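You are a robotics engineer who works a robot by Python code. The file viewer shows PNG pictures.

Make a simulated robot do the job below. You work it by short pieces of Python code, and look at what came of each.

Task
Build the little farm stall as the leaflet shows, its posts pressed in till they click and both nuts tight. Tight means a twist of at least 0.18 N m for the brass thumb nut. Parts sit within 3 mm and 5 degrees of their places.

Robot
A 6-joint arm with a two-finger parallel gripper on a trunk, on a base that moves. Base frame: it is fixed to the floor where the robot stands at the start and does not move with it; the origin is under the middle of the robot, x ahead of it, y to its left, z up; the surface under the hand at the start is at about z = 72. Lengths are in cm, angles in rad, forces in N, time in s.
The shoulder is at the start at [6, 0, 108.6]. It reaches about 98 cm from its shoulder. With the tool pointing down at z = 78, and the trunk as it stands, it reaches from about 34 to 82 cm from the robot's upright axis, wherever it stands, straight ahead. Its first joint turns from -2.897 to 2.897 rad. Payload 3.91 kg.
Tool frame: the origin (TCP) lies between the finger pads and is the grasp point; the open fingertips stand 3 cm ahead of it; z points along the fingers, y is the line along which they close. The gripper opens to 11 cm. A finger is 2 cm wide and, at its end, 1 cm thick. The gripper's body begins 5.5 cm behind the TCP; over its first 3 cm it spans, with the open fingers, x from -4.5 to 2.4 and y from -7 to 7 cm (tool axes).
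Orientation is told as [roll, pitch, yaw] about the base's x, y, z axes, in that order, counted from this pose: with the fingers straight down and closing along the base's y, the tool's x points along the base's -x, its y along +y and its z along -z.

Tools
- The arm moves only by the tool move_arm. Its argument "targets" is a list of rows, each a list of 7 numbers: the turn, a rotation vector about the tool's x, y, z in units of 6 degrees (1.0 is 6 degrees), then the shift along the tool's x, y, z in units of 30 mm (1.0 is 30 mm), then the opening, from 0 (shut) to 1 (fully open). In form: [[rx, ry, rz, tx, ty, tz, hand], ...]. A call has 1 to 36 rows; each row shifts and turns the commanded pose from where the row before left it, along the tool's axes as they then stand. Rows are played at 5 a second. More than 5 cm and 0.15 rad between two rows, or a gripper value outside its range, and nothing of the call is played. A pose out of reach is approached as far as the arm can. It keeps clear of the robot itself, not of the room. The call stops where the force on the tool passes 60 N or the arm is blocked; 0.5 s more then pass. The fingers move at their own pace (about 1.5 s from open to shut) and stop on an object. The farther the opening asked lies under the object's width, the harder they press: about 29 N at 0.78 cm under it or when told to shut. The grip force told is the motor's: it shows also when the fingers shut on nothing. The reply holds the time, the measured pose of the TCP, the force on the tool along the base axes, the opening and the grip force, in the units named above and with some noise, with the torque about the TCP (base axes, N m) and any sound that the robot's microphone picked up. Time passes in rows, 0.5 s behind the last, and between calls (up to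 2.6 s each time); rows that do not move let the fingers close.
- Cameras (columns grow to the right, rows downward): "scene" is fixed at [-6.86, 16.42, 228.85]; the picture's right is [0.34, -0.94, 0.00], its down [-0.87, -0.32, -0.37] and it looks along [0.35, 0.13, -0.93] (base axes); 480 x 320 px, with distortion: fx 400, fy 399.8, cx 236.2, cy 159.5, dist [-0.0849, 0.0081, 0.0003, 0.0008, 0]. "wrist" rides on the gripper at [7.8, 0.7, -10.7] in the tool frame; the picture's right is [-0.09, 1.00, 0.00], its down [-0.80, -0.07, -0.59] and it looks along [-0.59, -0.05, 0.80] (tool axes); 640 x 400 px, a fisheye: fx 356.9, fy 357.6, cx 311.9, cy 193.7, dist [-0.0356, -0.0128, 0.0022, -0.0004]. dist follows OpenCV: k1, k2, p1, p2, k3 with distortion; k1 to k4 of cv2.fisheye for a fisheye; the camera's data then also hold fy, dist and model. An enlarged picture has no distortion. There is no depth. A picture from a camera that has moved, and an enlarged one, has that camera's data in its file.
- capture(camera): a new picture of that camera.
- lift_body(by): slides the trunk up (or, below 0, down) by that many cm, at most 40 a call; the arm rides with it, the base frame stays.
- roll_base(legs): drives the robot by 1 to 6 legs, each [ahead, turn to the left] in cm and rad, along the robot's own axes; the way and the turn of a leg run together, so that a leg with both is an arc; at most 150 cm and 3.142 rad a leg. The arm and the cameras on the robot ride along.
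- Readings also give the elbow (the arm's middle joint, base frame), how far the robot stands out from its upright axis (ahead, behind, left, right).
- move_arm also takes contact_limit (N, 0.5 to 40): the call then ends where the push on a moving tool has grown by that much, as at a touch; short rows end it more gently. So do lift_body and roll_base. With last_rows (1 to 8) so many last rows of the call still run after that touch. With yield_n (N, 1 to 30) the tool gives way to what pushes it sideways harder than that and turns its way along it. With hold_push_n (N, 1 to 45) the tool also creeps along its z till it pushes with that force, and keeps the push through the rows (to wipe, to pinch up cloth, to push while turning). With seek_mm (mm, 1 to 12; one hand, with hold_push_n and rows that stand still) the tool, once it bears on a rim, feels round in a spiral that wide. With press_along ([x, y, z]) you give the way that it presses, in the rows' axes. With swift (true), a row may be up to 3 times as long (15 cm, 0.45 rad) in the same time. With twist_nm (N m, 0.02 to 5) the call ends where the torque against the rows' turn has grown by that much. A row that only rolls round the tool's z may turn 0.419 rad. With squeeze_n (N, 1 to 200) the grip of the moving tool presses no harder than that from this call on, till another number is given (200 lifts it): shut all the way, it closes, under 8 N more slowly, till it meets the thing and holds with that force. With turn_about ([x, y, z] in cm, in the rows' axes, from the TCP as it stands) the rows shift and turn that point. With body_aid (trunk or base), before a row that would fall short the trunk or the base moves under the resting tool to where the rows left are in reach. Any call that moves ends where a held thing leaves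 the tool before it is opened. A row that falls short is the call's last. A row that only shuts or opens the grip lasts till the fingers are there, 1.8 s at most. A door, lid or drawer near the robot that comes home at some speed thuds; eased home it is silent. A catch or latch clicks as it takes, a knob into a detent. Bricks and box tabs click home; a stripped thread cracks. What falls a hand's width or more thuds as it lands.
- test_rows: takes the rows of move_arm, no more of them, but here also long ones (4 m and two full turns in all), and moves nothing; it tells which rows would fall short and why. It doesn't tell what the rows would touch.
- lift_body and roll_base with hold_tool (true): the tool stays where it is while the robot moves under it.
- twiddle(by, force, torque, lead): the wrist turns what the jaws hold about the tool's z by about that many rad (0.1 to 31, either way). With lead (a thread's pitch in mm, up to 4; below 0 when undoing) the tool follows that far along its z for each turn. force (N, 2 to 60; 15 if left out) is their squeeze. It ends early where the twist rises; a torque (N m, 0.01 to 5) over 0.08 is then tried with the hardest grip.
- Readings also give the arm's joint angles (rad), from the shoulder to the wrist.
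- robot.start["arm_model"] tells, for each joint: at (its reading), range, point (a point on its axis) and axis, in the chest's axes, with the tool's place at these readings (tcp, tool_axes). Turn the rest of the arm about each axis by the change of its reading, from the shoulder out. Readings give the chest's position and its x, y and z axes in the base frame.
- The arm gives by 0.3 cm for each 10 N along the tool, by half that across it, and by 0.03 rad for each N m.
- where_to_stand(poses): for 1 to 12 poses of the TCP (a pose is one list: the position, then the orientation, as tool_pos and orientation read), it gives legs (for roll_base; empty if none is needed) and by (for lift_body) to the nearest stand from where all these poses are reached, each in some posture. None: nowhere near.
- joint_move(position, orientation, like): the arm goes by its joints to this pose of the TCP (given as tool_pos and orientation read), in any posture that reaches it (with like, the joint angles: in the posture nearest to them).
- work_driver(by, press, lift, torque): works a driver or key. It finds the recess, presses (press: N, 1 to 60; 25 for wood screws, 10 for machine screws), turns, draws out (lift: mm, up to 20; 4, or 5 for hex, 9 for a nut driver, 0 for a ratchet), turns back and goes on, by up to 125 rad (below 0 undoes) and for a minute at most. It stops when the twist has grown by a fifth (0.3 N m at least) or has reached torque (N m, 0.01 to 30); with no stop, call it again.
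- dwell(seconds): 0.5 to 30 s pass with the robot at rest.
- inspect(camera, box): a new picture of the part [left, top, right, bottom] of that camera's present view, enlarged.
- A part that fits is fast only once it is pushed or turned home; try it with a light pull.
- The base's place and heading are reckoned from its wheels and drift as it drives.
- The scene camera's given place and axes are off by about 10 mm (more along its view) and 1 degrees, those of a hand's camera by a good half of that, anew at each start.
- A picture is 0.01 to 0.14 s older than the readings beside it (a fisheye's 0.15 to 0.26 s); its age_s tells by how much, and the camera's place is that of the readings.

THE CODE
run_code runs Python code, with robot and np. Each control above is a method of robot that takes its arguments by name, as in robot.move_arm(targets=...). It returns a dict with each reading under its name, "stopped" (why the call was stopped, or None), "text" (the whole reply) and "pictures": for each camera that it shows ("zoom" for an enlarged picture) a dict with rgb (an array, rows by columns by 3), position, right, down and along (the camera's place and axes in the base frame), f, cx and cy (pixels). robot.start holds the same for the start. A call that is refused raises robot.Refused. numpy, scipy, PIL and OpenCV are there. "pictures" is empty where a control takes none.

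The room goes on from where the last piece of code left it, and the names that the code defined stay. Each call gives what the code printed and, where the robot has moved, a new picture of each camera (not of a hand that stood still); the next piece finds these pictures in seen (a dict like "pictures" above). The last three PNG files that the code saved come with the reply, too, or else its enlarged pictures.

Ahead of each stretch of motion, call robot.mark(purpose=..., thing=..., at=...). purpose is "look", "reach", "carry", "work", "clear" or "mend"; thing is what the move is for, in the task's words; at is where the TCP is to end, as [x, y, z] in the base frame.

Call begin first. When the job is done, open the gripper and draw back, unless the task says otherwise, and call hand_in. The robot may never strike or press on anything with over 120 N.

Request:
begin()

```text
The code runs in /workdir/runs/start0.
t: 0.0
tool_pos: [49.76, -3.82, 105.32]
orientation: [-0.001, -0.001, 0.001]
contact_force: [0.8, 0.3, 0.4]
ft_torque: [0.02, 0.04, -0.02]
grip_width: 11.0
finger_force: 0.0
joint angles: [0.086, 0.236, 0.0, 2.028, 0.0, 0.878, -0.086]
elbow: [19.06, -1.04, 146.5]
trunk travel left (down, up): [-51.1, 9.9]
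robot x, y, heading: [-0.03, -0.28, -0.004]
stands out: [54.6, 26.0, 26.9, 26.3]
chest position: [0.07, 0.02, 108.61]
chest axes: [[1.0, 0.0, -0.0001], [0.0, 1.0, 0.0], [0.0001, 0.0, 1.0]]
at 0 s; pictures: scene, wrist
```

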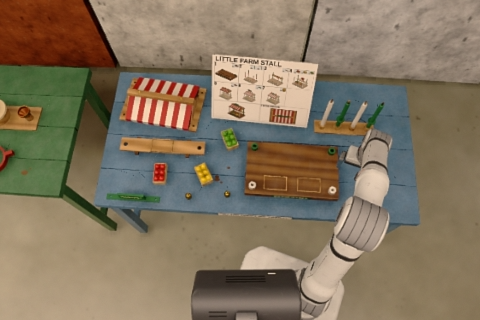

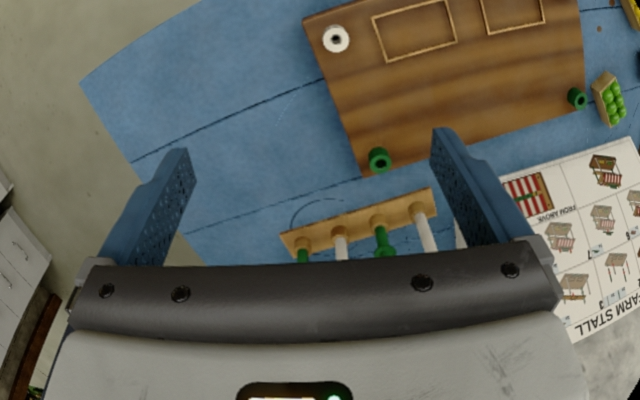

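```python
from PIL import Image
import cv2, json
print(robot.start.keys())
print(robot.start['arm_model'])
def zoom(cam, box, name=None):
    r = robot.inspect(camera=cam, box=box)
    p = r['pictures']['zoom']
    if name: Image.fromarray(p['rgb']).save(name)
    return p
z1 = zoom('scene',[205,48,325,132],'leaf.png')
print({k:(v if k!='rgb' else v.shape) for k,v in z1.items()})
z2 = zoom('scene',[100,65,250,215],'left.png')
z3 = zoom('scene',[235,85,395,215],'right.png')
```

```text
dict_keys(['stopped', 'text', 't', 'tool_pos', 'orientation', 'contact_force', 'ft_torque', 'grip_width', 'finger_force', 'joint angles', 'elbow', 'trunk travel left (down, up)', 'robot x, y, heading', 'stands out', 'chest position', 'chest axes', 'pictures', 'arm_model'])
{'at': [0.0857, 0.23632, 0.0, 2.02772, 0.0, 0.87738, -0.0857], 'range': [[-2.86234, 2.86234], [-1.46608, 2.05949], [0.0, 0.0], [0.03491, 2.56563], [-2.86234, 2.86234], [-2.00713, 2.00713], [-3.00197, 3.00197]], 'point': [[5.99, 0.0, -15.98], [5.99, 0.0, 0.02], [8.79, -0.24, 11.68], [18.98, -1.12, 38.02], [30.46, -2.11, 33.36], [49.74, -3.76, 17.28], [49.74, -3.76, 10.28]], 'axis': [[0.0001, 0.0, -1.0], [0.0856, 0.9963, 0.0], [0.0, 0.0, 0.0], [0.0856, 0.9963, 0.0], [0.7664, -0.0658, -0.639], [0.0855, 0.9963, 0.0], [0.0002, 0.0, -1.0]], 'slides': [False, False, False, False, False, False, False], 'tcp': [49.75, -3.76, -3.22], 'tool_axes': [[-1.0, 0.0, -0.0002], [0.0, 1.0, 0.0], [0.0002, 0.0, -1.0]]}
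{'position': array([ -6.86,  16.42, 228.85]), 'right': array([ 0.342 , -0.9397,  0.    ]), 'down': array([-0.8723, -0.3175, -0.3718]), 'along': array([ 0.3494,  0.1272, -0.9283]), 'f': 1502.2, 'cx': 130.4, 'cy': 423.4, 'age_s': 0.095, 'rgb': (320, 480, 3)}
at 0 s; pictures: leaf.png, left.png, right.png
```

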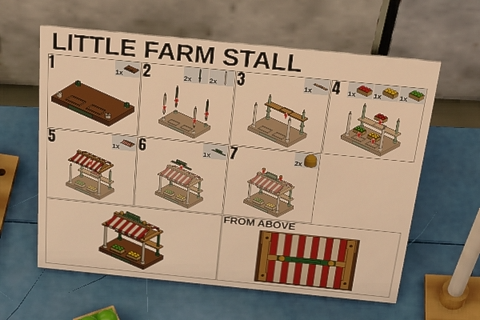

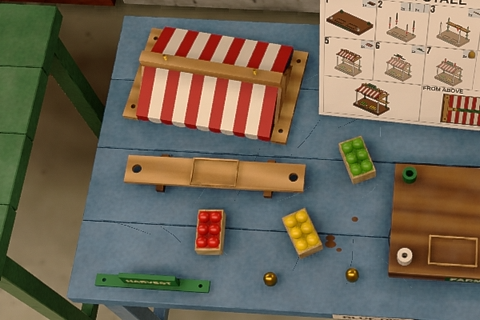

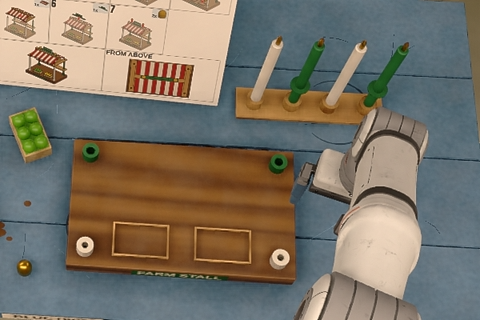

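```python
def montage(ims, cols, name):
    h,w = ims[0].shape[:2]
    rows=(len(ims)+cols-1)//cols
    M=np.zeros((rows*h,cols*w,3),np.uint8)
    for i,im in enumerate(ims):
        M[(i//cols)*h:(i//cols)*h+im.shape[0],(i%cols)*w:(i%cols)*w+im.shape[1]]=im
    Image.fromarray(M).save(name)
def cbox(cx,cy,w,asp=1.5):
    return [cx-w/2,cy-w/asp/2,cx+w/2,cy+w/asp/2]
ims=[]
for c in [(226,73),(251,75),(276,78),(301,80)]:
    ims.append(zoom('scene',cbox(*c,33))['rgb'])
montage(ims,2,'a.png')
ims=[]
for c in [(225,92),(250,94),(273,97),(237,110)]:
    ims.append(zoom('scene',cbox(*c,33))['rgb'])
montage(ims,2,'b.png')
zoom('scene',cbox(283,114,45),'c.png');
```

```text
at 0 s; pictures: a.png, b.png, c.png
```

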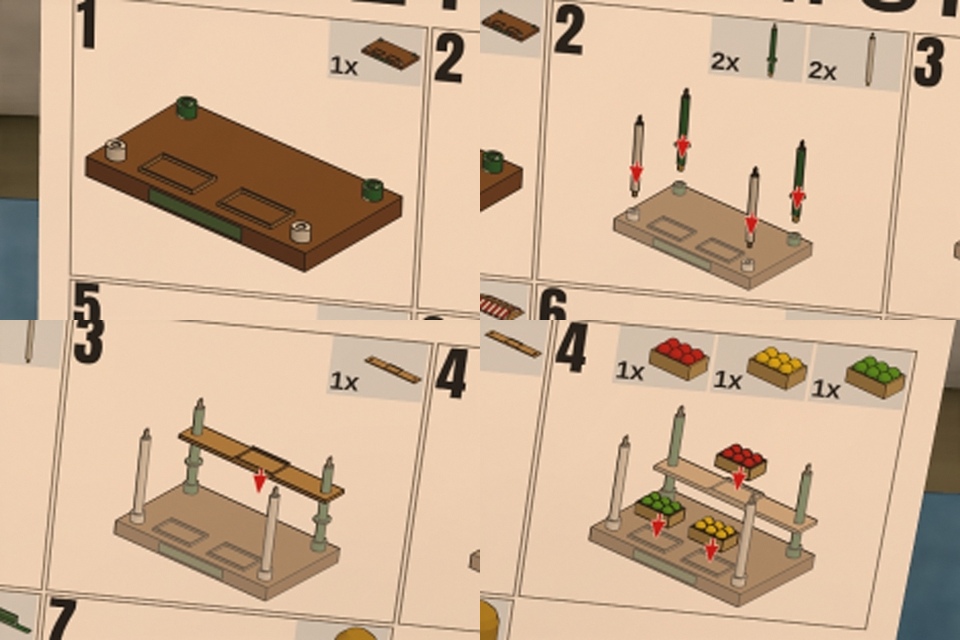

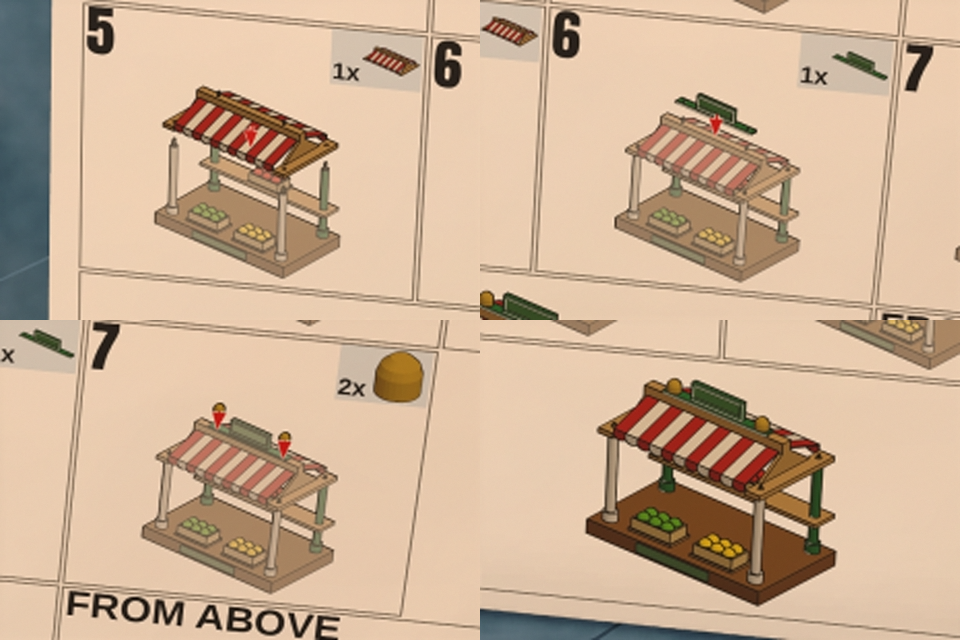

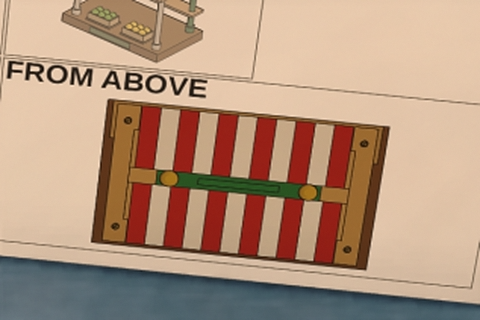

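```python
Z={}
for n,c in dict(roof=(164,104,100),shelf=(162,150,100),sign=(135,196,60),nuts=(207,186,66)).items():
    Z[n]=zoom('scene',cbox(*c))
montage([Z[n]['rgb'] for n in ['roof','shelf','sign','nuts']],2,'a.png')
for n,c in dict(posts=(350,117,75),base=(293,170,110),green=(229,140,45),red=(165,174,45)).items():
    Z[n]=zoom('scene',cbox(*c))
montage([Z[n]['rgb'] for n in ['posts','base','green','red']],2,'b.png')
for n,c in dict(wposts=(360,210,200,1.6),wbase=(440,95,300,1.6)).items():
    Z[n]=zoom('wrist',cbox(*c))
montage([Z[n]['rgb'] for n in ['wposts','wbase']],1,'c.png')
print({k:(v if k!='rgb' else v.shape) for k,v in Z['wposts'].items()})
print({k:(v if k!='rgb' else v.shape) for k,v in robot.start['pictures']['wrist'].items()})
print({k:(v if k!='rgb' else v.shape) for k,v in robot.start['pictures']['scene'].items()})
```

```text
{'position': array([ 42.  ,  -3.06, 116.06]), 'right': array([ 8.780e-02,  9.961e-01, -6.000e-04]), 'down': array([ 0.8019, -0.0704,  0.5933]), 'along': array([ 0.5909, -0.0526, -0.805 ]), 'f': 1062.7, 'cx': 158.4, 'cy': 266.0, 'age_s': 0.206, 'rgb': (640, 640, 3)}
{'position': array([ 42.  ,  -3.06, 116.06]), 'right': array([ 8.780e-02,  9.961e-01, -6.000e-04]), 'down': array([ 0.8019, -0.0704,  0.5933]), 'along': array([ 0.5909, -0.0526, -0.805 ]), 'f': 356.9, 'cx': 311.9, 'cy': 193.7, 'fy': 357.6, 'dist': array([-0.0356, -0.0128,  0.0022, -0.0004]), 'model': 'fisheye', 'age_s': 0.206, 'rgb': (400, 640, 3)}
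{'position': array([ -6.86,  16.42, 228.85]), 'right': array([ 0.342 , -0.9397,  0.    ]), 'down': array([-0.8723, -0.3175, -0.3718]), 'along': array([ 0.3494,  0.1272, -0.9283]), 'f': 400.0, 'cx': 236.2, 'cy': 159.5, 'fy': 399.8, 'dist': array([-0.0849,  0.0081,  0.0003,  0.0008,  0.    ]), 'model': 'radial', 'age_s': 0.095, 'rgb': (320, 480, 3)}
at 0 s; pictures: a.png, b.png, c.png
```

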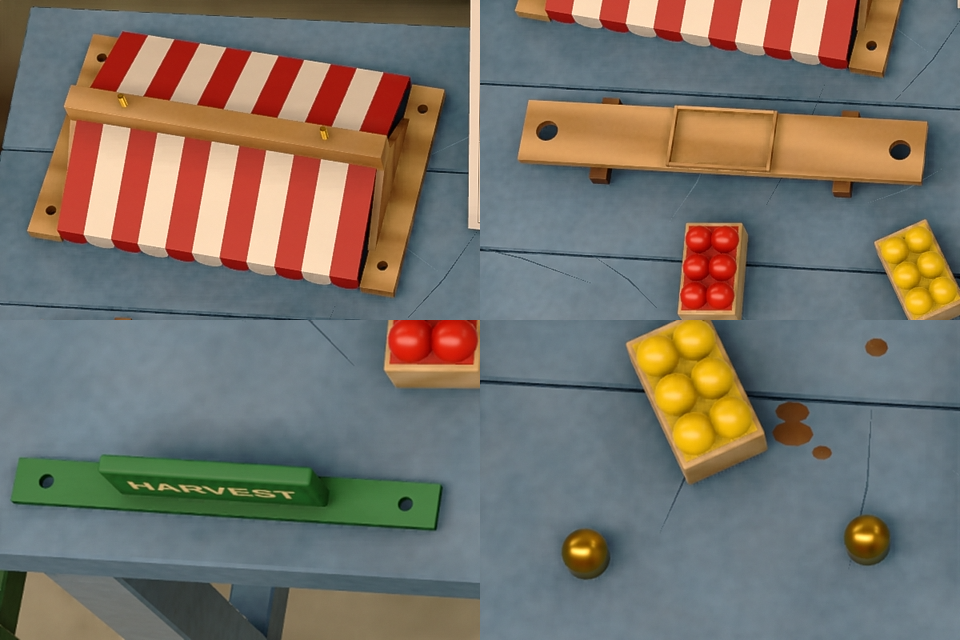

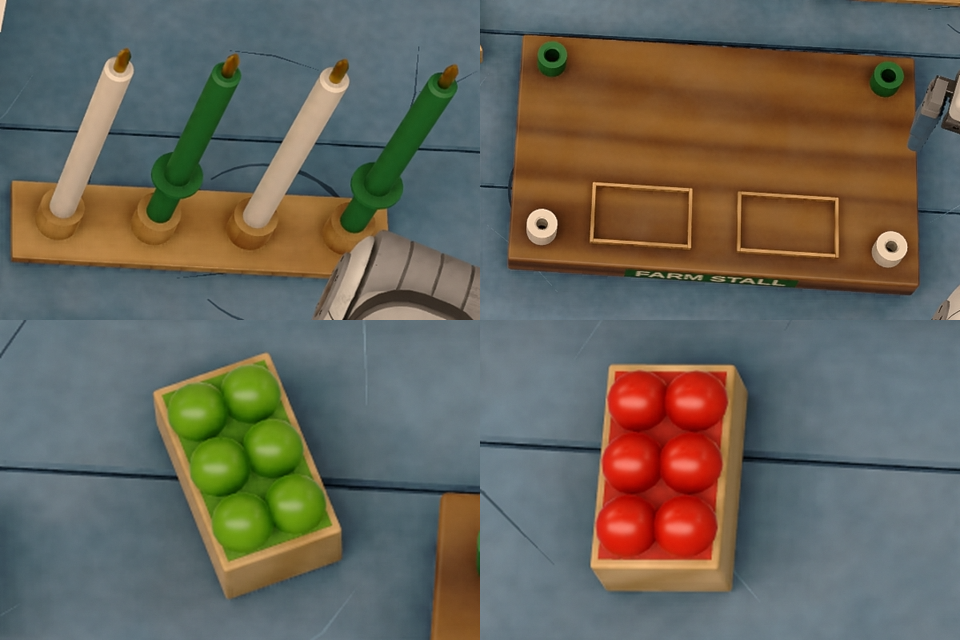

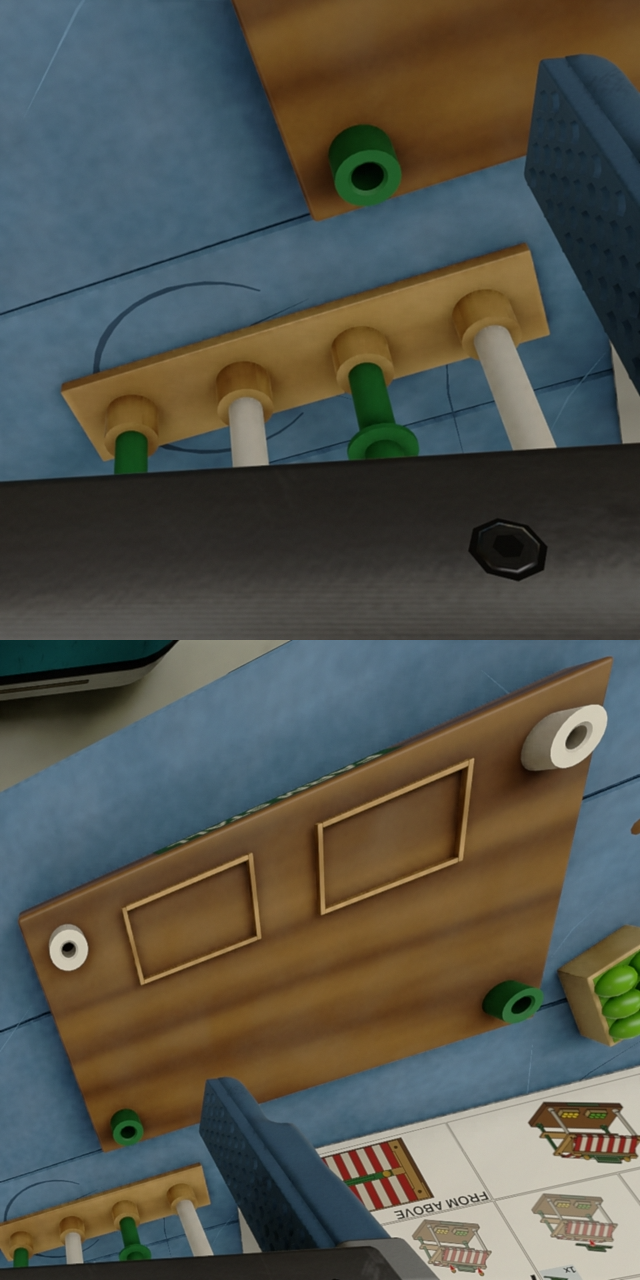

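```python
from scipy.spatial.transform import Rotation as Rot
from scipy.optimize import least_squares
import pickle
np.set_printoptions(precision=3,suppress=True,linewidth=160)
R0=np.array([[-1,0,0],[0,1,0],[0,0,-1.]])
def ori2R(o): return Rot.from_euler('xyz',o).as_matrix()@R0
def R2ori(R): return Rot.from_matrix(R@R0.T).as_euler('xyz')
def camR(p):
    M=np.array([p['right'],p['down'],p['along']],float).T
    u,s,vt=np.linalg.svd(M); return u@vt
def ncoord(p,uv):
    uv=np.array(uv,float).reshape(-1,1,2)
    K=np.array([[p['f'],0,p['cx']],[0,p.get('fy',p['f']),p['cy']],[0,0,1]])
    if p.get('model')=='fisheye': n=cv2.fisheye.undistortPoints(uv,K,np.array(p['dist']))
    elif 'dist' in p: n=cv2.undistortPoints(uv,K,np.array(p['dist']))
    else: n=(uv-[p['cx'],p['cy']])/p['f']
    return n.reshape(-1,2)
def ray(p,uv):
    n=ncoord(p,uv)[0]; d=camR(p)@np.array([n[0],n[1],1]); return np.array(p['position'],float),d/np.linalg.norm(d)
def onz(p,uv,z):
    o,d=ray(p,uv); return o+d*(z-o[2])/d[2]
def tri(rays):
    A=np.zeros((3,3));b=np.zeros(3)
    for o,d in rays:
        M=np.eye(3)-np.outer(d,d);A+=M;b+=M@o
    X=np.linalg.solve(A,b)
    return X,[np.linalg.norm(np.cross(X-o,d)) for o,d in rays]
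def proj(p,X):
    X=np.array(X,float).reshape(-1,3); c=(X-p['position'])@camR(p)
    K=np.array([[p['f'],0,p['cx']],[0,p.get('fy',p['f']),p['cy']],[0,0,1]])
    if p.get('model')=='fisheye':
        return cv2.fisheye.projectPoints(c.reshape(-1,1,3),np.zeros(3),np.zeros(3),K,np.array(p['dist']))[0].reshape(-1,2)
    return cv2.projectPoints(c.reshape(-1,1,3),np.zeros(3),np.zeros(3),K,np.array(p.get('dist',np.zeros(5))))[0].reshape(-1,2)
for n,(a,b) in dict(BL=((72,57),(524,364)),BR=((408,77),(128,490)),FL=((62,223),(578,96)),FR=((411,246),(68,308))).items():
    print(n,tri([ray(Z['base'],a),ray(Z['wbase'],b)]))
for uv in [(124,52),(233,58),(342,63),(452,68)]:
    print([onz(Z['posts'],uv,z) for z in (88,90,92)])
for uv in [(62,212),(157,217),(255,221),(352,226)]:
    print([onz(Z['posts'],uv,z) for z in (73,74,75)])
S0=robot.start['pictures']['scene'];W0=robot.start['pictures']['wrist']
for uv in [(120,71),(410,86),(420,225),(95,205)]: print('table',onz(S0,uv,72))
for n in Z: print(n,Z[n]['f'],Z[n]['cx'],Z[n]['cy'],Z[n]['rgb'].shape)
```

```text
BL (array([56.415, 31.665, 80.613]), [np.float64(0.4218957768773301), np.float64(0.4218957768773228)])
BR (array([63.324,  2.337, 83.516]), [np.float64(0.8863988134875498), np.float64(0.8863988134875617)])
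FL (array([41.101, 27.197, 80.432]), [np.float64(0.10731227591158125), np.float64(0.1073122759115856)])
FR (array([47.861, -1.866, 86.351]), [np.float64(0.34559128461563804), np.float64(0.345591284615625)])
[array([84.135,  8.122, 88.   ]), array([82.843,  8.24 , 90.   ]), array([81.551,  8.358, 92.   ])]
[array([86.112,  1.391, 88.   ]), array([84.792,  1.605, 90.   ]), array([83.472,  1.818, 92.   ])]
[array([88.157, -5.309, 88.   ]), array([86.808, -5.   , 90.   ]), array([85.459, -4.692, 92.   ])]
[array([ 90.221, -12.059,  88.   ]), array([ 88.843, -11.654,  90.   ]), array([ 87.464, -11.25 ,  92.   ])]
[array([79.951,  8.003, 73.   ]), array([79.394,  8.057, 74.   ]), array([78.837,  8.111, 75.   ])]
[array([81.837,  1.687, 73.   ]), array([81.268,  1.781, 74.   ]), array([80.698,  1.876, 75.   ])]
[array([83.866, -4.796, 73.   ]), array([83.284, -4.66 , 74.   ]), array([82.702, -4.524, 75.   ])]
[array([ 85.793, -11.222,  73.   ]), array([ 85.198, -11.045,  74.   ]), array([ 84.604, -10.868,  75.   ])]
table [ 75.61  104.546  72.   ]
table [114.475 -25.444  72.   ]
table [ 50.773 -41.56   72.   ]
table [13.594 85.316 72.   ]
roof 1888.6 584.9 424.9 (320, 480, 3)
shelf 1895.8 594.7 205.5 (320, 480, 3)
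sign 3130.6 1039.3 -128.8 (320, 480, 3)
nuts 2893.5 452.1 -32.4 (320, 480, 3)
posts 2497.4 -477.9 428.9 (320, 480, 3)
base 1730.7 -7.6 114.0 (320, 480, 3)
green 4257.6 316.7 367.4 (320, 480, 3)
red 4225.4 995.3 6.1 (320, 480, 3)
wposts 1062.7 158.4 266.0 (640, 640, 3)
wbase 481.3 33.2 532.8 (640, 640, 3)
at 0 s; pictures: none, as the robot has not moved
```

```python
for n,(a,b) in dict(BL=((72,57),(524,364)),BR=((408,77),(128,490)),FL=((62,223),(578,96)),FR=((411,246),(68,308))).items():
    print(n,onz(Z['base'],a,77),onz(Z['wbase'],b,77))
for uv in [(490,330),(366,368),(245,403),(131,437)]: print(onz(Z['wposts'],uv,75))
print('shelf',onz(Z['shelf'],(67,130),74),onz(Z['shelf'],(420,150),74))
print('roofholes',[onz(Z['roof'],uv,73) for uv in [(101,58),(423,109),(51,210),(382,266)]])
print('studs',[onz(Z['roof'],uv,81) for uv in [(125,106),(326,139)]])
print('sign',[onz(Z['sign'],uv,72.5) for uv in [(46,161),(405,184)]])
print('nuts',[onz(Z['nuts'],uv,73) for uv in [(105,233),(388,220)]])
print('yellow',onz(Z['nuts'],(214,68),75),'green',onz(Z['green'],(247,137),75),'red',onz(Z['red'],(182,143),75))
print(robot.start['text'])
```

```text
BL [58.427 32.071 77.   ] [57.385 35.006 77.   ]
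BR [67.414  1.293 77.   ] [66.447  3.764 77.   ]
FL [42.316 27.492 77.   ] [40.913 30.035 77.   ]
FR [51.169 -3.313 77.   ] [50.04  -1.172 77.   ]
[77.574 10.494 75.   ]
[79.597  4.363 75.   ]
[81.533 -1.96  75.   ]
[83.534 -8.245 75.   ]
shelf [42.118 84.461 74.   ] [51.105 54.071 74.   ]
roofholes [array([71.647, 94.635, 73.   ]), array([76.991, 63.356, 73.   ]), array([55.053, 91.875, 73.   ]), array([60.212, 60.698, 73.   ])]
studs [array([63.759, 86.392, 81.   ]), array([66.82 , 67.973, 81.   ])]
sign [array([19.145, 80.723, 72.5  ]), array([24.385, 62.712, 72.5  ])]
nuts [array([30.119, 50.554, 73.   ]), array([36.246, 35.935, 73.   ])]
yellow [40.704 48.048 75.   ] green [59.377 43.481 75.   ] red [34.91  65.137 75.   ]
t: 0.0
tool_pos: [49.76, -3.82, 105.32]
orientation: [-0.001, -0.001, 0.001]
contact_force: [0.8, 0.3, 0.4]
ft_torque: [0.02, 0.04, -0.02]
grip_width: 11.0
finger_force: 0.0
joint angles: [0.086, 0.236, 0.0, 2.028, 0.0, 0.878, -0.086]
elbow: [19.06, -1.04, 146.5]
trunk travel left (down, up): [-51.1, 9.9]
robot x, y, heading: [-0.03, -0.28, -0.004]
stands out: [54.6, 26.0, 26.9, 26.3]
chest position: [0.07, 0.02, 108.61]
chest axes: [[1.0, 0.0, -0.0001], [0.0, 1.0, 0.0], [0.0001, 0.0, 1.0]]
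at 0 s; pictures: none, as the robot has not moved
```

```python
zoom('scene',[170,190,365,320],'a.png')
zoom('scene',[60,170,285,320],'b.png')
zoom('scene',[300,60,480,240],'c.png')
yaw=0.285
P=[[83.5,-8.2,89,0,0,yaw],[83.5,-8.2,97,0,0,yaw],[77.6,10.5,89,0,0,yaw],[57.4,35,90,0,0,yaw],[66.4,3.8,90,0,0,yaw],[40.9,30,90,0,0,yaw],[50,-1.2,90,0,0,yaw]]
print(robot.where_to_stand(poses=P)['text'])
P2=P+[[64.2,79.7,82,0,0,yaw],[20.7,74.2,76,0,0,yaw],[35.1,38.4,75,0,0,yaw]]
print(robot.where_to_stand(poses=P2)['text'])
```

```text
legs: [[0.0, -0.464], [16.77, 0.0], [0.0, 0.464]]
by: 0.0
legs: None
by: None
at 0 s; pictures: scene, wrist, a.png, b.png, c.png
```

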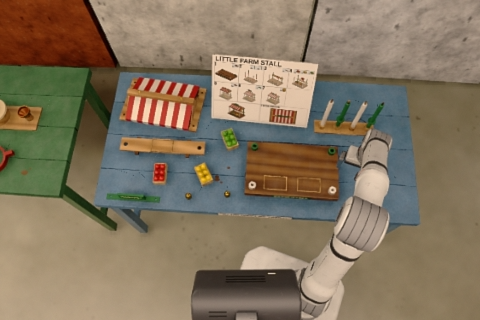

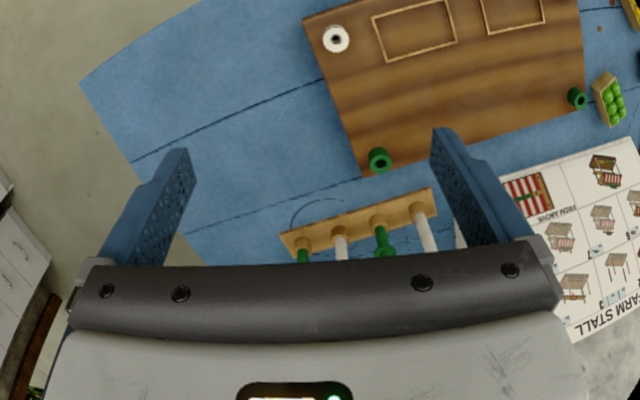

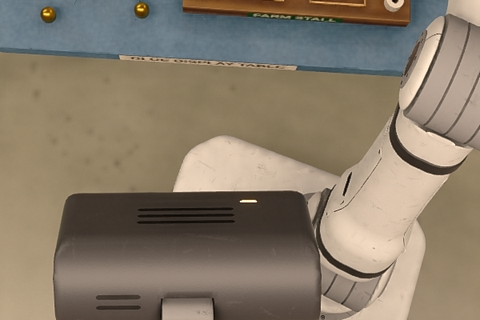

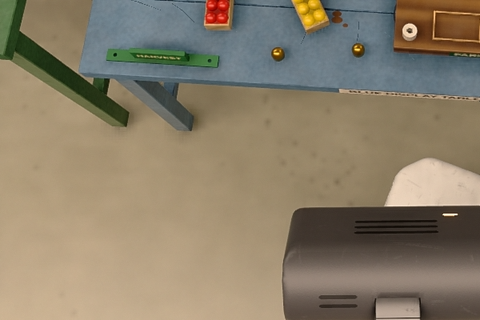

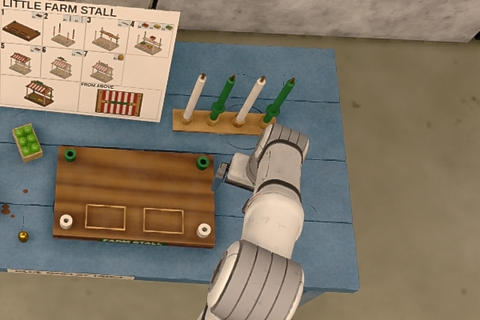

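```python
for i in range(3):
    r=robot.capture(camera='wrist'); print(r['text']); p=r['pictures']['wrist']; print(p['position'],p['along'])
r=robot.inspect(camera='wrist',box=[100,130,240,270]); print(r['text'], r.keys())
fl=r['pictures']['zoom']
fr=zoom('wrist',[400,110,540,250])
montage([fl['rgb'],fr['rgb']],2,'a.png')
for p in (fl,fr): print(p['f'],p['cx'],p['cy'],p['position'])
```

```text
taken
[ 42.    -3.06 116.06] [ 0.591 -0.053 -0.805]
taken
[ 42.    -3.06 116.06] [ 0.591 -0.053 -0.805]
taken
[ 42.    -3.06 116.06] [ 0.591 -0.053 -0.805]
3.60 times; it has an f, cx and cy of its own dict_keys(['stopped', 'text', '3.60 times; it has an f, cx and cy of its own', 'pictures'])
1284.7 902.7 292.3 [ 42.    -3.06 116.06]
1209.9 -306.1 378.2 [ 42.    -3.06 116.06]
at 0 s; pictures: a.png
```

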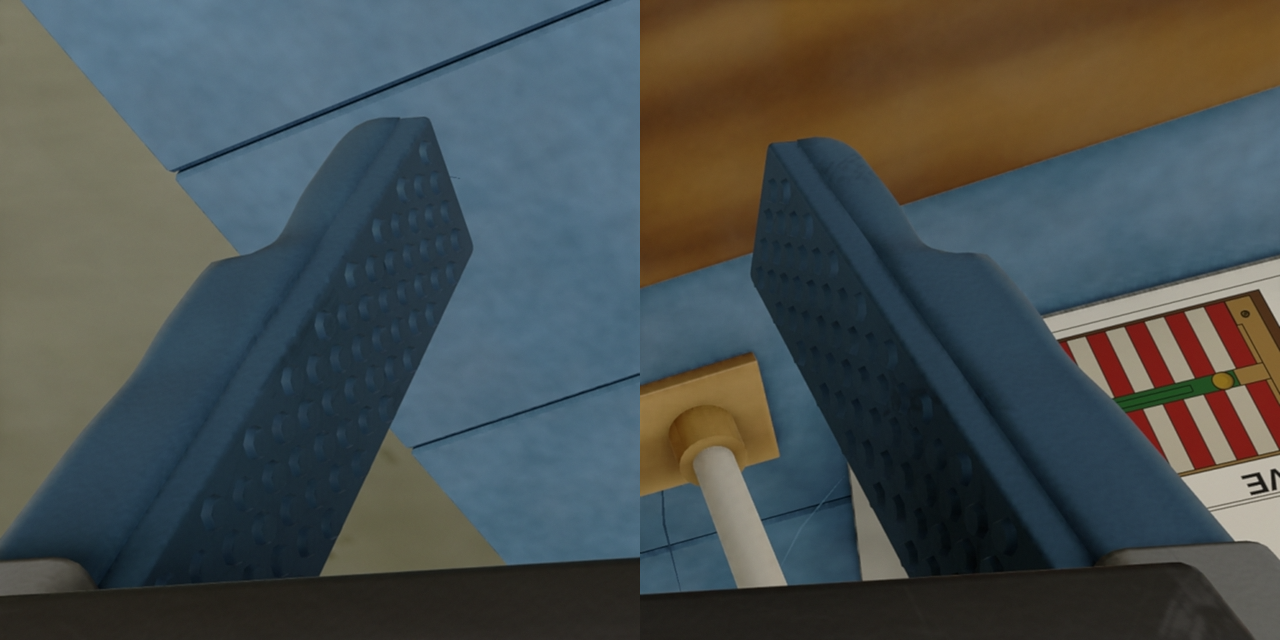

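```python
st=robot.start
Tp=np.array(st['tool_pos']);TR=ori2R(st['orientation'])
print((W0['position']-Tp)@TR, TR.T@camR(W0))
def T2W(x): return Tp+np.array(x,float)@TR.T
print(proj(fl,T2W([[1,-5.5,3],[-1,-5.5,3],[1,-5.5,-3],[-1,-5.5,-2]])))
print(proj(fr,T2W([[1,5.5,3],[-1,5.5,3],[1,5.5,-3],[-1,5.5,-2]])))
from scipy.ndimage import map_coordinates, gaussian_filter, gaussian_filter1d
def full(cam): return robot.capture(camera=cam)['pictures'][cam]
def zat(cam,X,w=None,n=1,P=None):
    P=P or full(cam); c=proj(P,X)[0]; H,W=P['rgb'].shape[:2]
    if cam=='scene': w=w or 48; h=w/1.5
    else: w=w or 80; h=w
    x0=np.clip(c[0]-w/2,0,W-w); y0=np.clip(c[1]-h/2,0,H-h)
    ps=[zoom(cam,[float(x0),float(y0),float(x0+w),float(y0+h)]) for i in range(n)]
    p=dict(ps[0]); p['rgb']=np.mean([q['rgb'] for q in ps],0).round().astype(np.uint8); p['cam']=cam
    return p
SW=dict(BL=[57.385,35.006,77],BR=[66.447,3.764,77],FL=[40.913,30.035,77],FR=[50.04,-1.172,77])
SS=dict(BL=[58.427,32.071,77],BR=[67.414,1.293,77],FL=[42.316,27.492,77],FR=[51.169,-3.313,77])
V0={k:zat('wrist',v,60,2) for k,v in SW.items() if k!='FL'}
print(proj(W0,list(SW.values())))
VS={k:zat('scene',v,36,3) for k,v in SS.items()}
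montage([p['rgb'] for p in V0.values()],3,'a.png')
montage([p['rgb'] for p in VS.values()],2,'b.png')
a=zat('scene',SS['BL'],36);b=zat('scene',SS['BL'],36);print(np.abs(a['rgb'].astype(int)-b['rgb']).mean(),a['f'])
```

```text
[  7.748   0.757 -10.749] [[-0.089 -0.802 -0.59 ]
 [ 0.996 -0.072 -0.052]
 [-0.    -0.592  0.806]]
[[432.021 101.897]
 [479.33  239.918]
 [216.643 447.408]
 [343.473 526.583]]
[[128.463 127.423]
 [109.834 267.365]
 [339.254 436.983]
 [250.059 529.631]]
[[581.522 100.786]
 [381.02  162.433]
 [569.663 -13.37 ]
 [335.829  38.831]]
0.8094856770833333 5322.0
at 0 s; pictures: a.png, b.png
```

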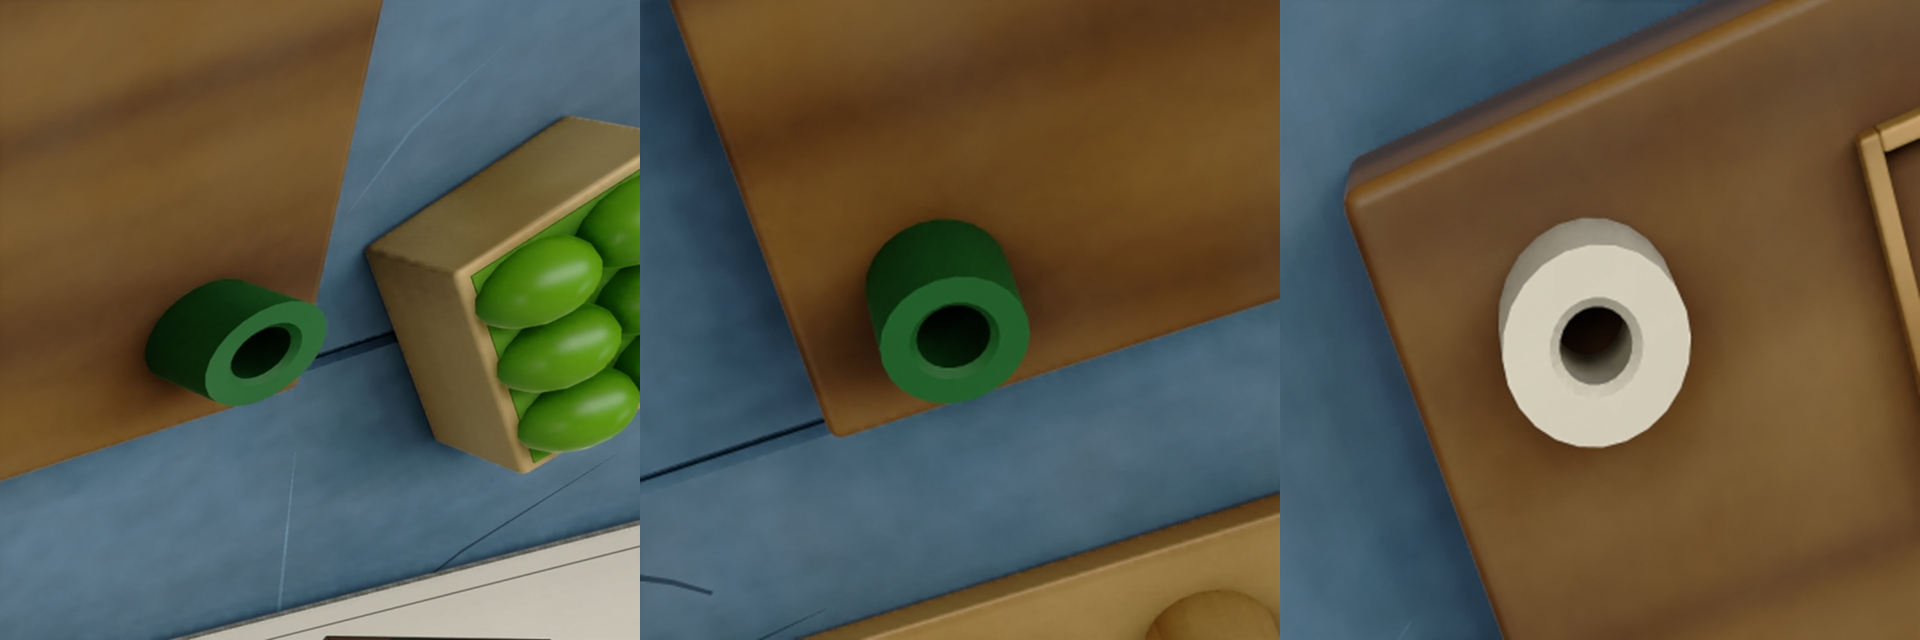

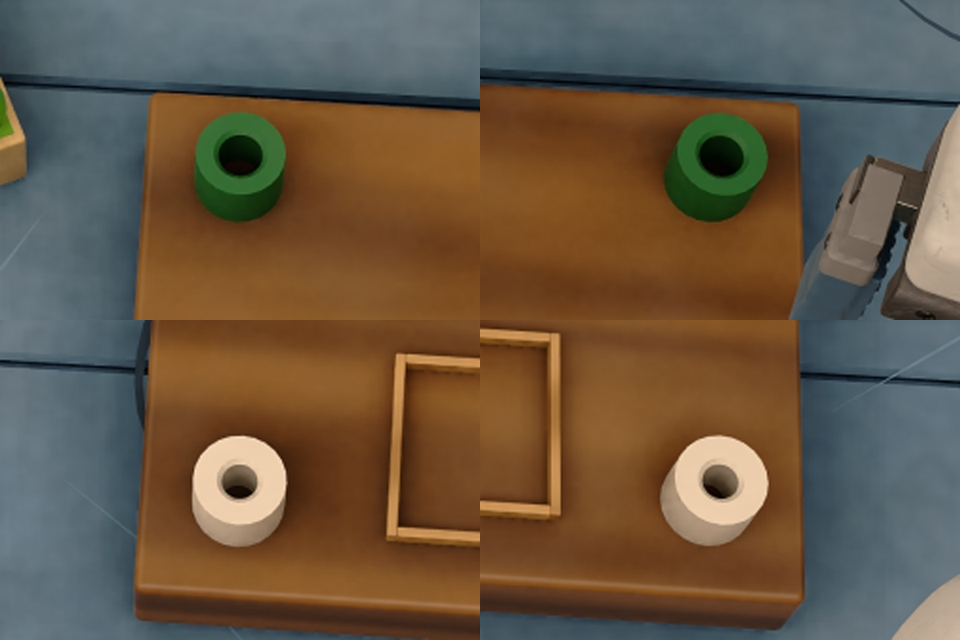

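```python
VIEWS={};OBS=[]
CAL=dict(w=np.zeros(6),s=np.zeros(6),st={0:np.zeros(3)})
STAND=0
def Rz(a): return Rot.from_rotvec([0,0,a]).as_matrix()
def standT(d):
    R=Rz(d[2]); c=np.array([55,20,0.]); return R, c-R@c+np.array([d[0],d[1],0])
def cpose(pos,R,cam,stand,C=None):
    C=C or CAL
    e=C['w'] if cam=='wrist' else C['s']
    pos=pos+R@e[:3]; R=R@Rot.from_rotvec(e[3:]).as_matrix()
    if cam=='wrist':
        A,t=standT(C['st'][stand]); pos=A@pos+t; R=A@R
    return pos,R
def corr(p):
    pos,R=cpose(np.array(p['position'],float),camR(p),p['cam'],p.get('stand',STAND))
    q=dict(p); q.update(position=pos,right=R[:,0],down=R[:,1],along=R[:,2]); return q
def full(cam):
    p=dict(robot.capture(camera=cam)['pictures'][cam]); p['cam']=cam; p['stand']=STAND; return p
def zbox(cam,box,n=1):
    ps=[zoom(cam,[float(b) for b in box]) for i in range(n)]
    p=dict(ps[0]); p['rgb']=np.mean([q['rgb'] for q in ps],0).round().astype(np.uint8); p['cam']=cam;p['stand']=STAND
    return p
def zat(cam,X,w=None,n=1,P=None):
    P=P or full(cam); c=proj(corr(P),X)[0]; H,W=P['rgb'].shape[:2]
    if cam=='scene': w=w or 48; h=w/1.5
    else: w=w or 90; h=w
    x0=np.clip(c[0]-w/2,0,W-w); y0=np.clip(c[1]-h/2,0,H-h)
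    return zbox(cam,[x0,y0,x0+w,y0+h],n)
def snap(name,cam='wrist'):
    P=full(cam); tiles=[]
    if cam=='wrist':
        for y in (0,80,160):
            for x in range(0,521,74): tiles.append(zbox(cam,[x,y,x+120,y+120]))
    else:
        for y in range(60,190,25):
            for x in range(95,360,42): tiles.append(zbox(cam,[x,y,x+60,y+40]))
    VIEWS[name]=dict(P=P,tiles=tiles); return VIEWS[name]
def best(v,X):
    b=None
    for t in VIEWS[v]['tiles']:
        c=proj(corr(t),X)[0];H,W=t['rgb'].shape[:2]
        m=min(c[0],W-c[0],c[1],H-c[1])
        if b is None or m>b[0]: b=(m,t)
    return b[1],b[0]
def samp(p,X,sig=0.8):
    uv=proj(p,X.reshape(-1,3)); im=gaussian_filter(p['rgb'].astype(float),(sig,sig,0))
    return np.stack([map_coordinates(im[...,c],[uv[:,1],uv[:,0]],order=1,mode='nearest') for c in range(3)],-1).reshape(X.shape[:-1]+(3,))
TY=0.285
U=np.array([np.cos(TY),np.sin(TY),0]);V=np.array([-np.sin(TY),np.cos(TY),0])
def ortho(p,X,size=6,N=400,sizev=None):
    sizev=sizev or size; M=int(N*sizev/size)
    a=(np.arange(N)-(N-1)/2)*size/N; b=(np.arange(M)-(M-1)/2)*size/N
    G=np.array(X,float)[None,None]-a[:,None,None]*U-b[None,:,None]*V
    return samp(p,G,0.3).clip(0,255).astype(np.uint8)
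def fitcirc(p,X,r,search=0.5,dr=0.08,arc=None,fixr=False):
    X=np.array(X,float); th=np.linspace(0,2*np.pi,120,endpoint=False) if arc is None else np.linspace(arc[0],arc[1],90)
    D=np.stack([np.cos(th),np.sin(th),0*th],1)
    if search>0:
        S=r+search+0.2;res=0.02;g=np.arange(-S,S,res)
        G=X+np.stack(np.meshgrid(g,g,[0],indexing='ij'),-1)[:,:,0]
        I=np.sqrt(gaussian_filter(samp(p,G),(1.5,1.5,0)));gx,gy=np.gradient(I,axis=(0,1))
        o=np.arange(-search,search+1e-6,res);ox,oy=np.meshgrid(o,o,indexing='ij')
        ix=np.round((ox[...,None]+r*D[:,0]+S)/res).astype(int);iy=np.round((oy[...,None]+r*D[:,1]+S)/res).astype(int)
        sc=np.sqrt(np.linalg.norm(gx[ix,iy]*D[:,0,None]+gy[ix,iy]*D[:,1,None],axis=-1)).mean(-1)
        k=np.unravel_index(sc.argmax(),sc.shape);X=X+[ox[k],oy[k],0]
    for it in range(2):
        s=np.linspace(-dr,dr,41)
        G=X+D[:,None]*(r+s)[None,:,None]
        g=np.linalg.norm(gaussian_filter1d(samp(p,G),2,axis=1,order=1,mode='nearest'),axis=-1)
        k=g.argmax(1);E=G[np.arange(len(th)),k];ok=(k>1)&(k<39)
        f=lambda q:(np.hypot(E[ok,0]-q[0],E[ok,1]-q[1])-(r if fixr else q[2]))
        so=least_squares(f,[X[0],X[1],r],loss='cauchy',f_scale=0.012)
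        X=np.array([so.x[0],so.x[1],X[2]]);r=r if fixr else so.x[2]
    return X,r,np.median(np.abs(so.fun)),ok.mean()
def drawc(p,circs,pts=()):
    im=p['rgb'].copy();th=np.linspace(0,2*np.pi,36,endpoint=False)
    for X,r in circs:
        for q in list(proj(p,np.array(X)+r*np.stack([np.cos(th),np.sin(th),0*th],1)))+list(proj(p,X)):
            cv2.circle(im,(int(q[0]*16),int(q[1]*16)),16,(255,0,255),-1,cv2.LINE_AA,4)
    for X in pts:
        q=proj(p,X)[0];cv2.circle(im,(int(q[0]*16),int(q[1]*16)),24,(0,255,255),-1,cv2.LINE_AA,4)
    return im
def crop(im,c,w=300,out=320):
    M=np.array([[out/w,0,out/2-c[0]*out/w],[0,out/w,out/2-c[1]*out/w]]);return cv2.warpAffine(im,M,(out,out),flags=cv2.INTER_CUBIC)
def addobs(v,name,pc,X,r=None,sig=1.0):
    global OBS
    c=(X-pc['position'])@camR(pc)
    OBS=[o for o in OBS if not(o['v']==v and o['n']==name)]
    OBS.append(dict(v=v,n=name,d=c/np.linalg.norm(c),ar=None if r is None else r/np.linalg.norm(c),sig=sig))
def meas(v,name,X,r,search=0.5,dr=0.08,arc=None,add=True,sig=1.0,fixr=False):
    t,m=best(v,X);pc=corr(t)
    X2,r2,e,ok=fitcirc(pc,X,r,search,dr,arc,fixr)
    print(v,name,X2,'r %.3f err %.3f ok %.2f margin %d'%(r2,e,ok,m))
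    if add: addobs(v,name,pc,X2,None if fixr else r2,sig)
    w=np.linalg.norm(proj(pc,X2)-proj(pc,X2+V*r))*4
    return crop(drawc(pc,[(X2,r2)]),proj(pc,X2)[0],max(w,80))
import time;t0=time.time()
snap('w0'); snap('s0','scene'); print(time.time()-t0)
ims=[meas('w0',k,SW[k],1.42) for k in ('BL','BR','FR')]+[meas('s0',k,SS[k],1.4) for k in SS]
montage(ims,4,'a.png')
```

```text
41.558825731277466
w0 BL [57.517 34.942 77.   ] r 1.415 err 0.009 ok 1.00 margin 246
w0 BR [66.8    3.783 77.   ] r 1.420 err 0.004 ok 1.00 margin 190
w0 FR [50.207 -1.133 77.   ] r 1.424 err 0.004 ok 1.00 margin 208
s0 BL [58.689 32.139 77.   ] r 1.400 err 0.007 ok 1.00 margin 90
s0 BR [67.681  1.285 77.   ] r 1.406 err 0.006 ok 1.00 margin 128
s0 FL [42.303 27.492 77.   ] r 1.403 err 0.005 ok 1.00 margin 123
s0 FR [51.219 -3.361 77.   ] r 1.411 err 0.006 ok 1.00 margin 82
at 0 s; pictures: a.png
```

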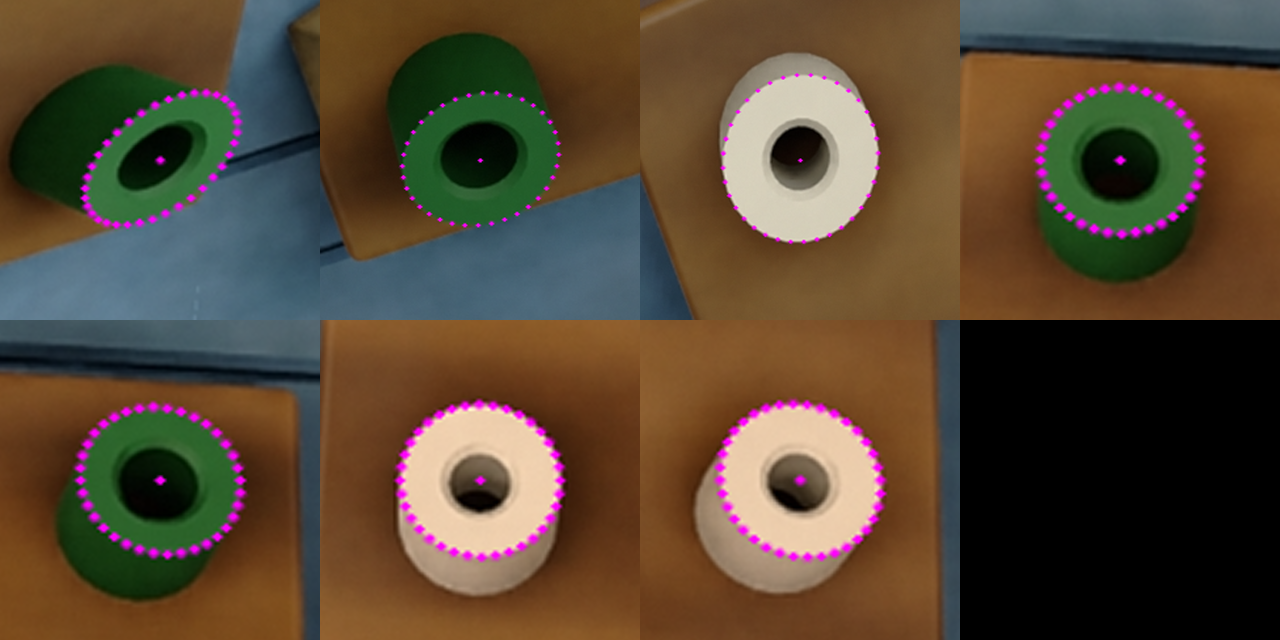

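```python
pa=zbox('scene',[308,96,368,136],3);pb=zbox('scene',[338,96,398,136],3)
def up(im,k=2): return cv2.resize(im,None,fx=k,fy=k,interpolation=cv2.INTER_CUBIC)
def grid(im,k=2,step=40):
    im=up(im,k).copy()
    for x in range(0,im.shape[1]//k,step):
        cv2.line(im,(x*k,0),(x*k,8),(255,255,0),1);cv2.putText(im,str(x),(x*k+2,18),0,0.35,(255,255,0),1)
    for y in range(0,im.shape[0]//k,step):
        cv2.line(im,(0,y*k),(8,y*k),(255,255,0),1);cv2.putText(im,str(y),(10,y*k+4),0,0.35,(255,255,0),1)
    return im
Image.fromarray(up(pa['rgb'],3)).save('a.png');Image.fromarray(up(pb['rgb'],3)).save('b.png')
pw=zbox('wrist',[275,140,445,270],2);Image.fromarray(up(pw['rgb'],2)).save('c.png')
```

```text
at 0 s; pictures: a.png, b.png, c.png
```

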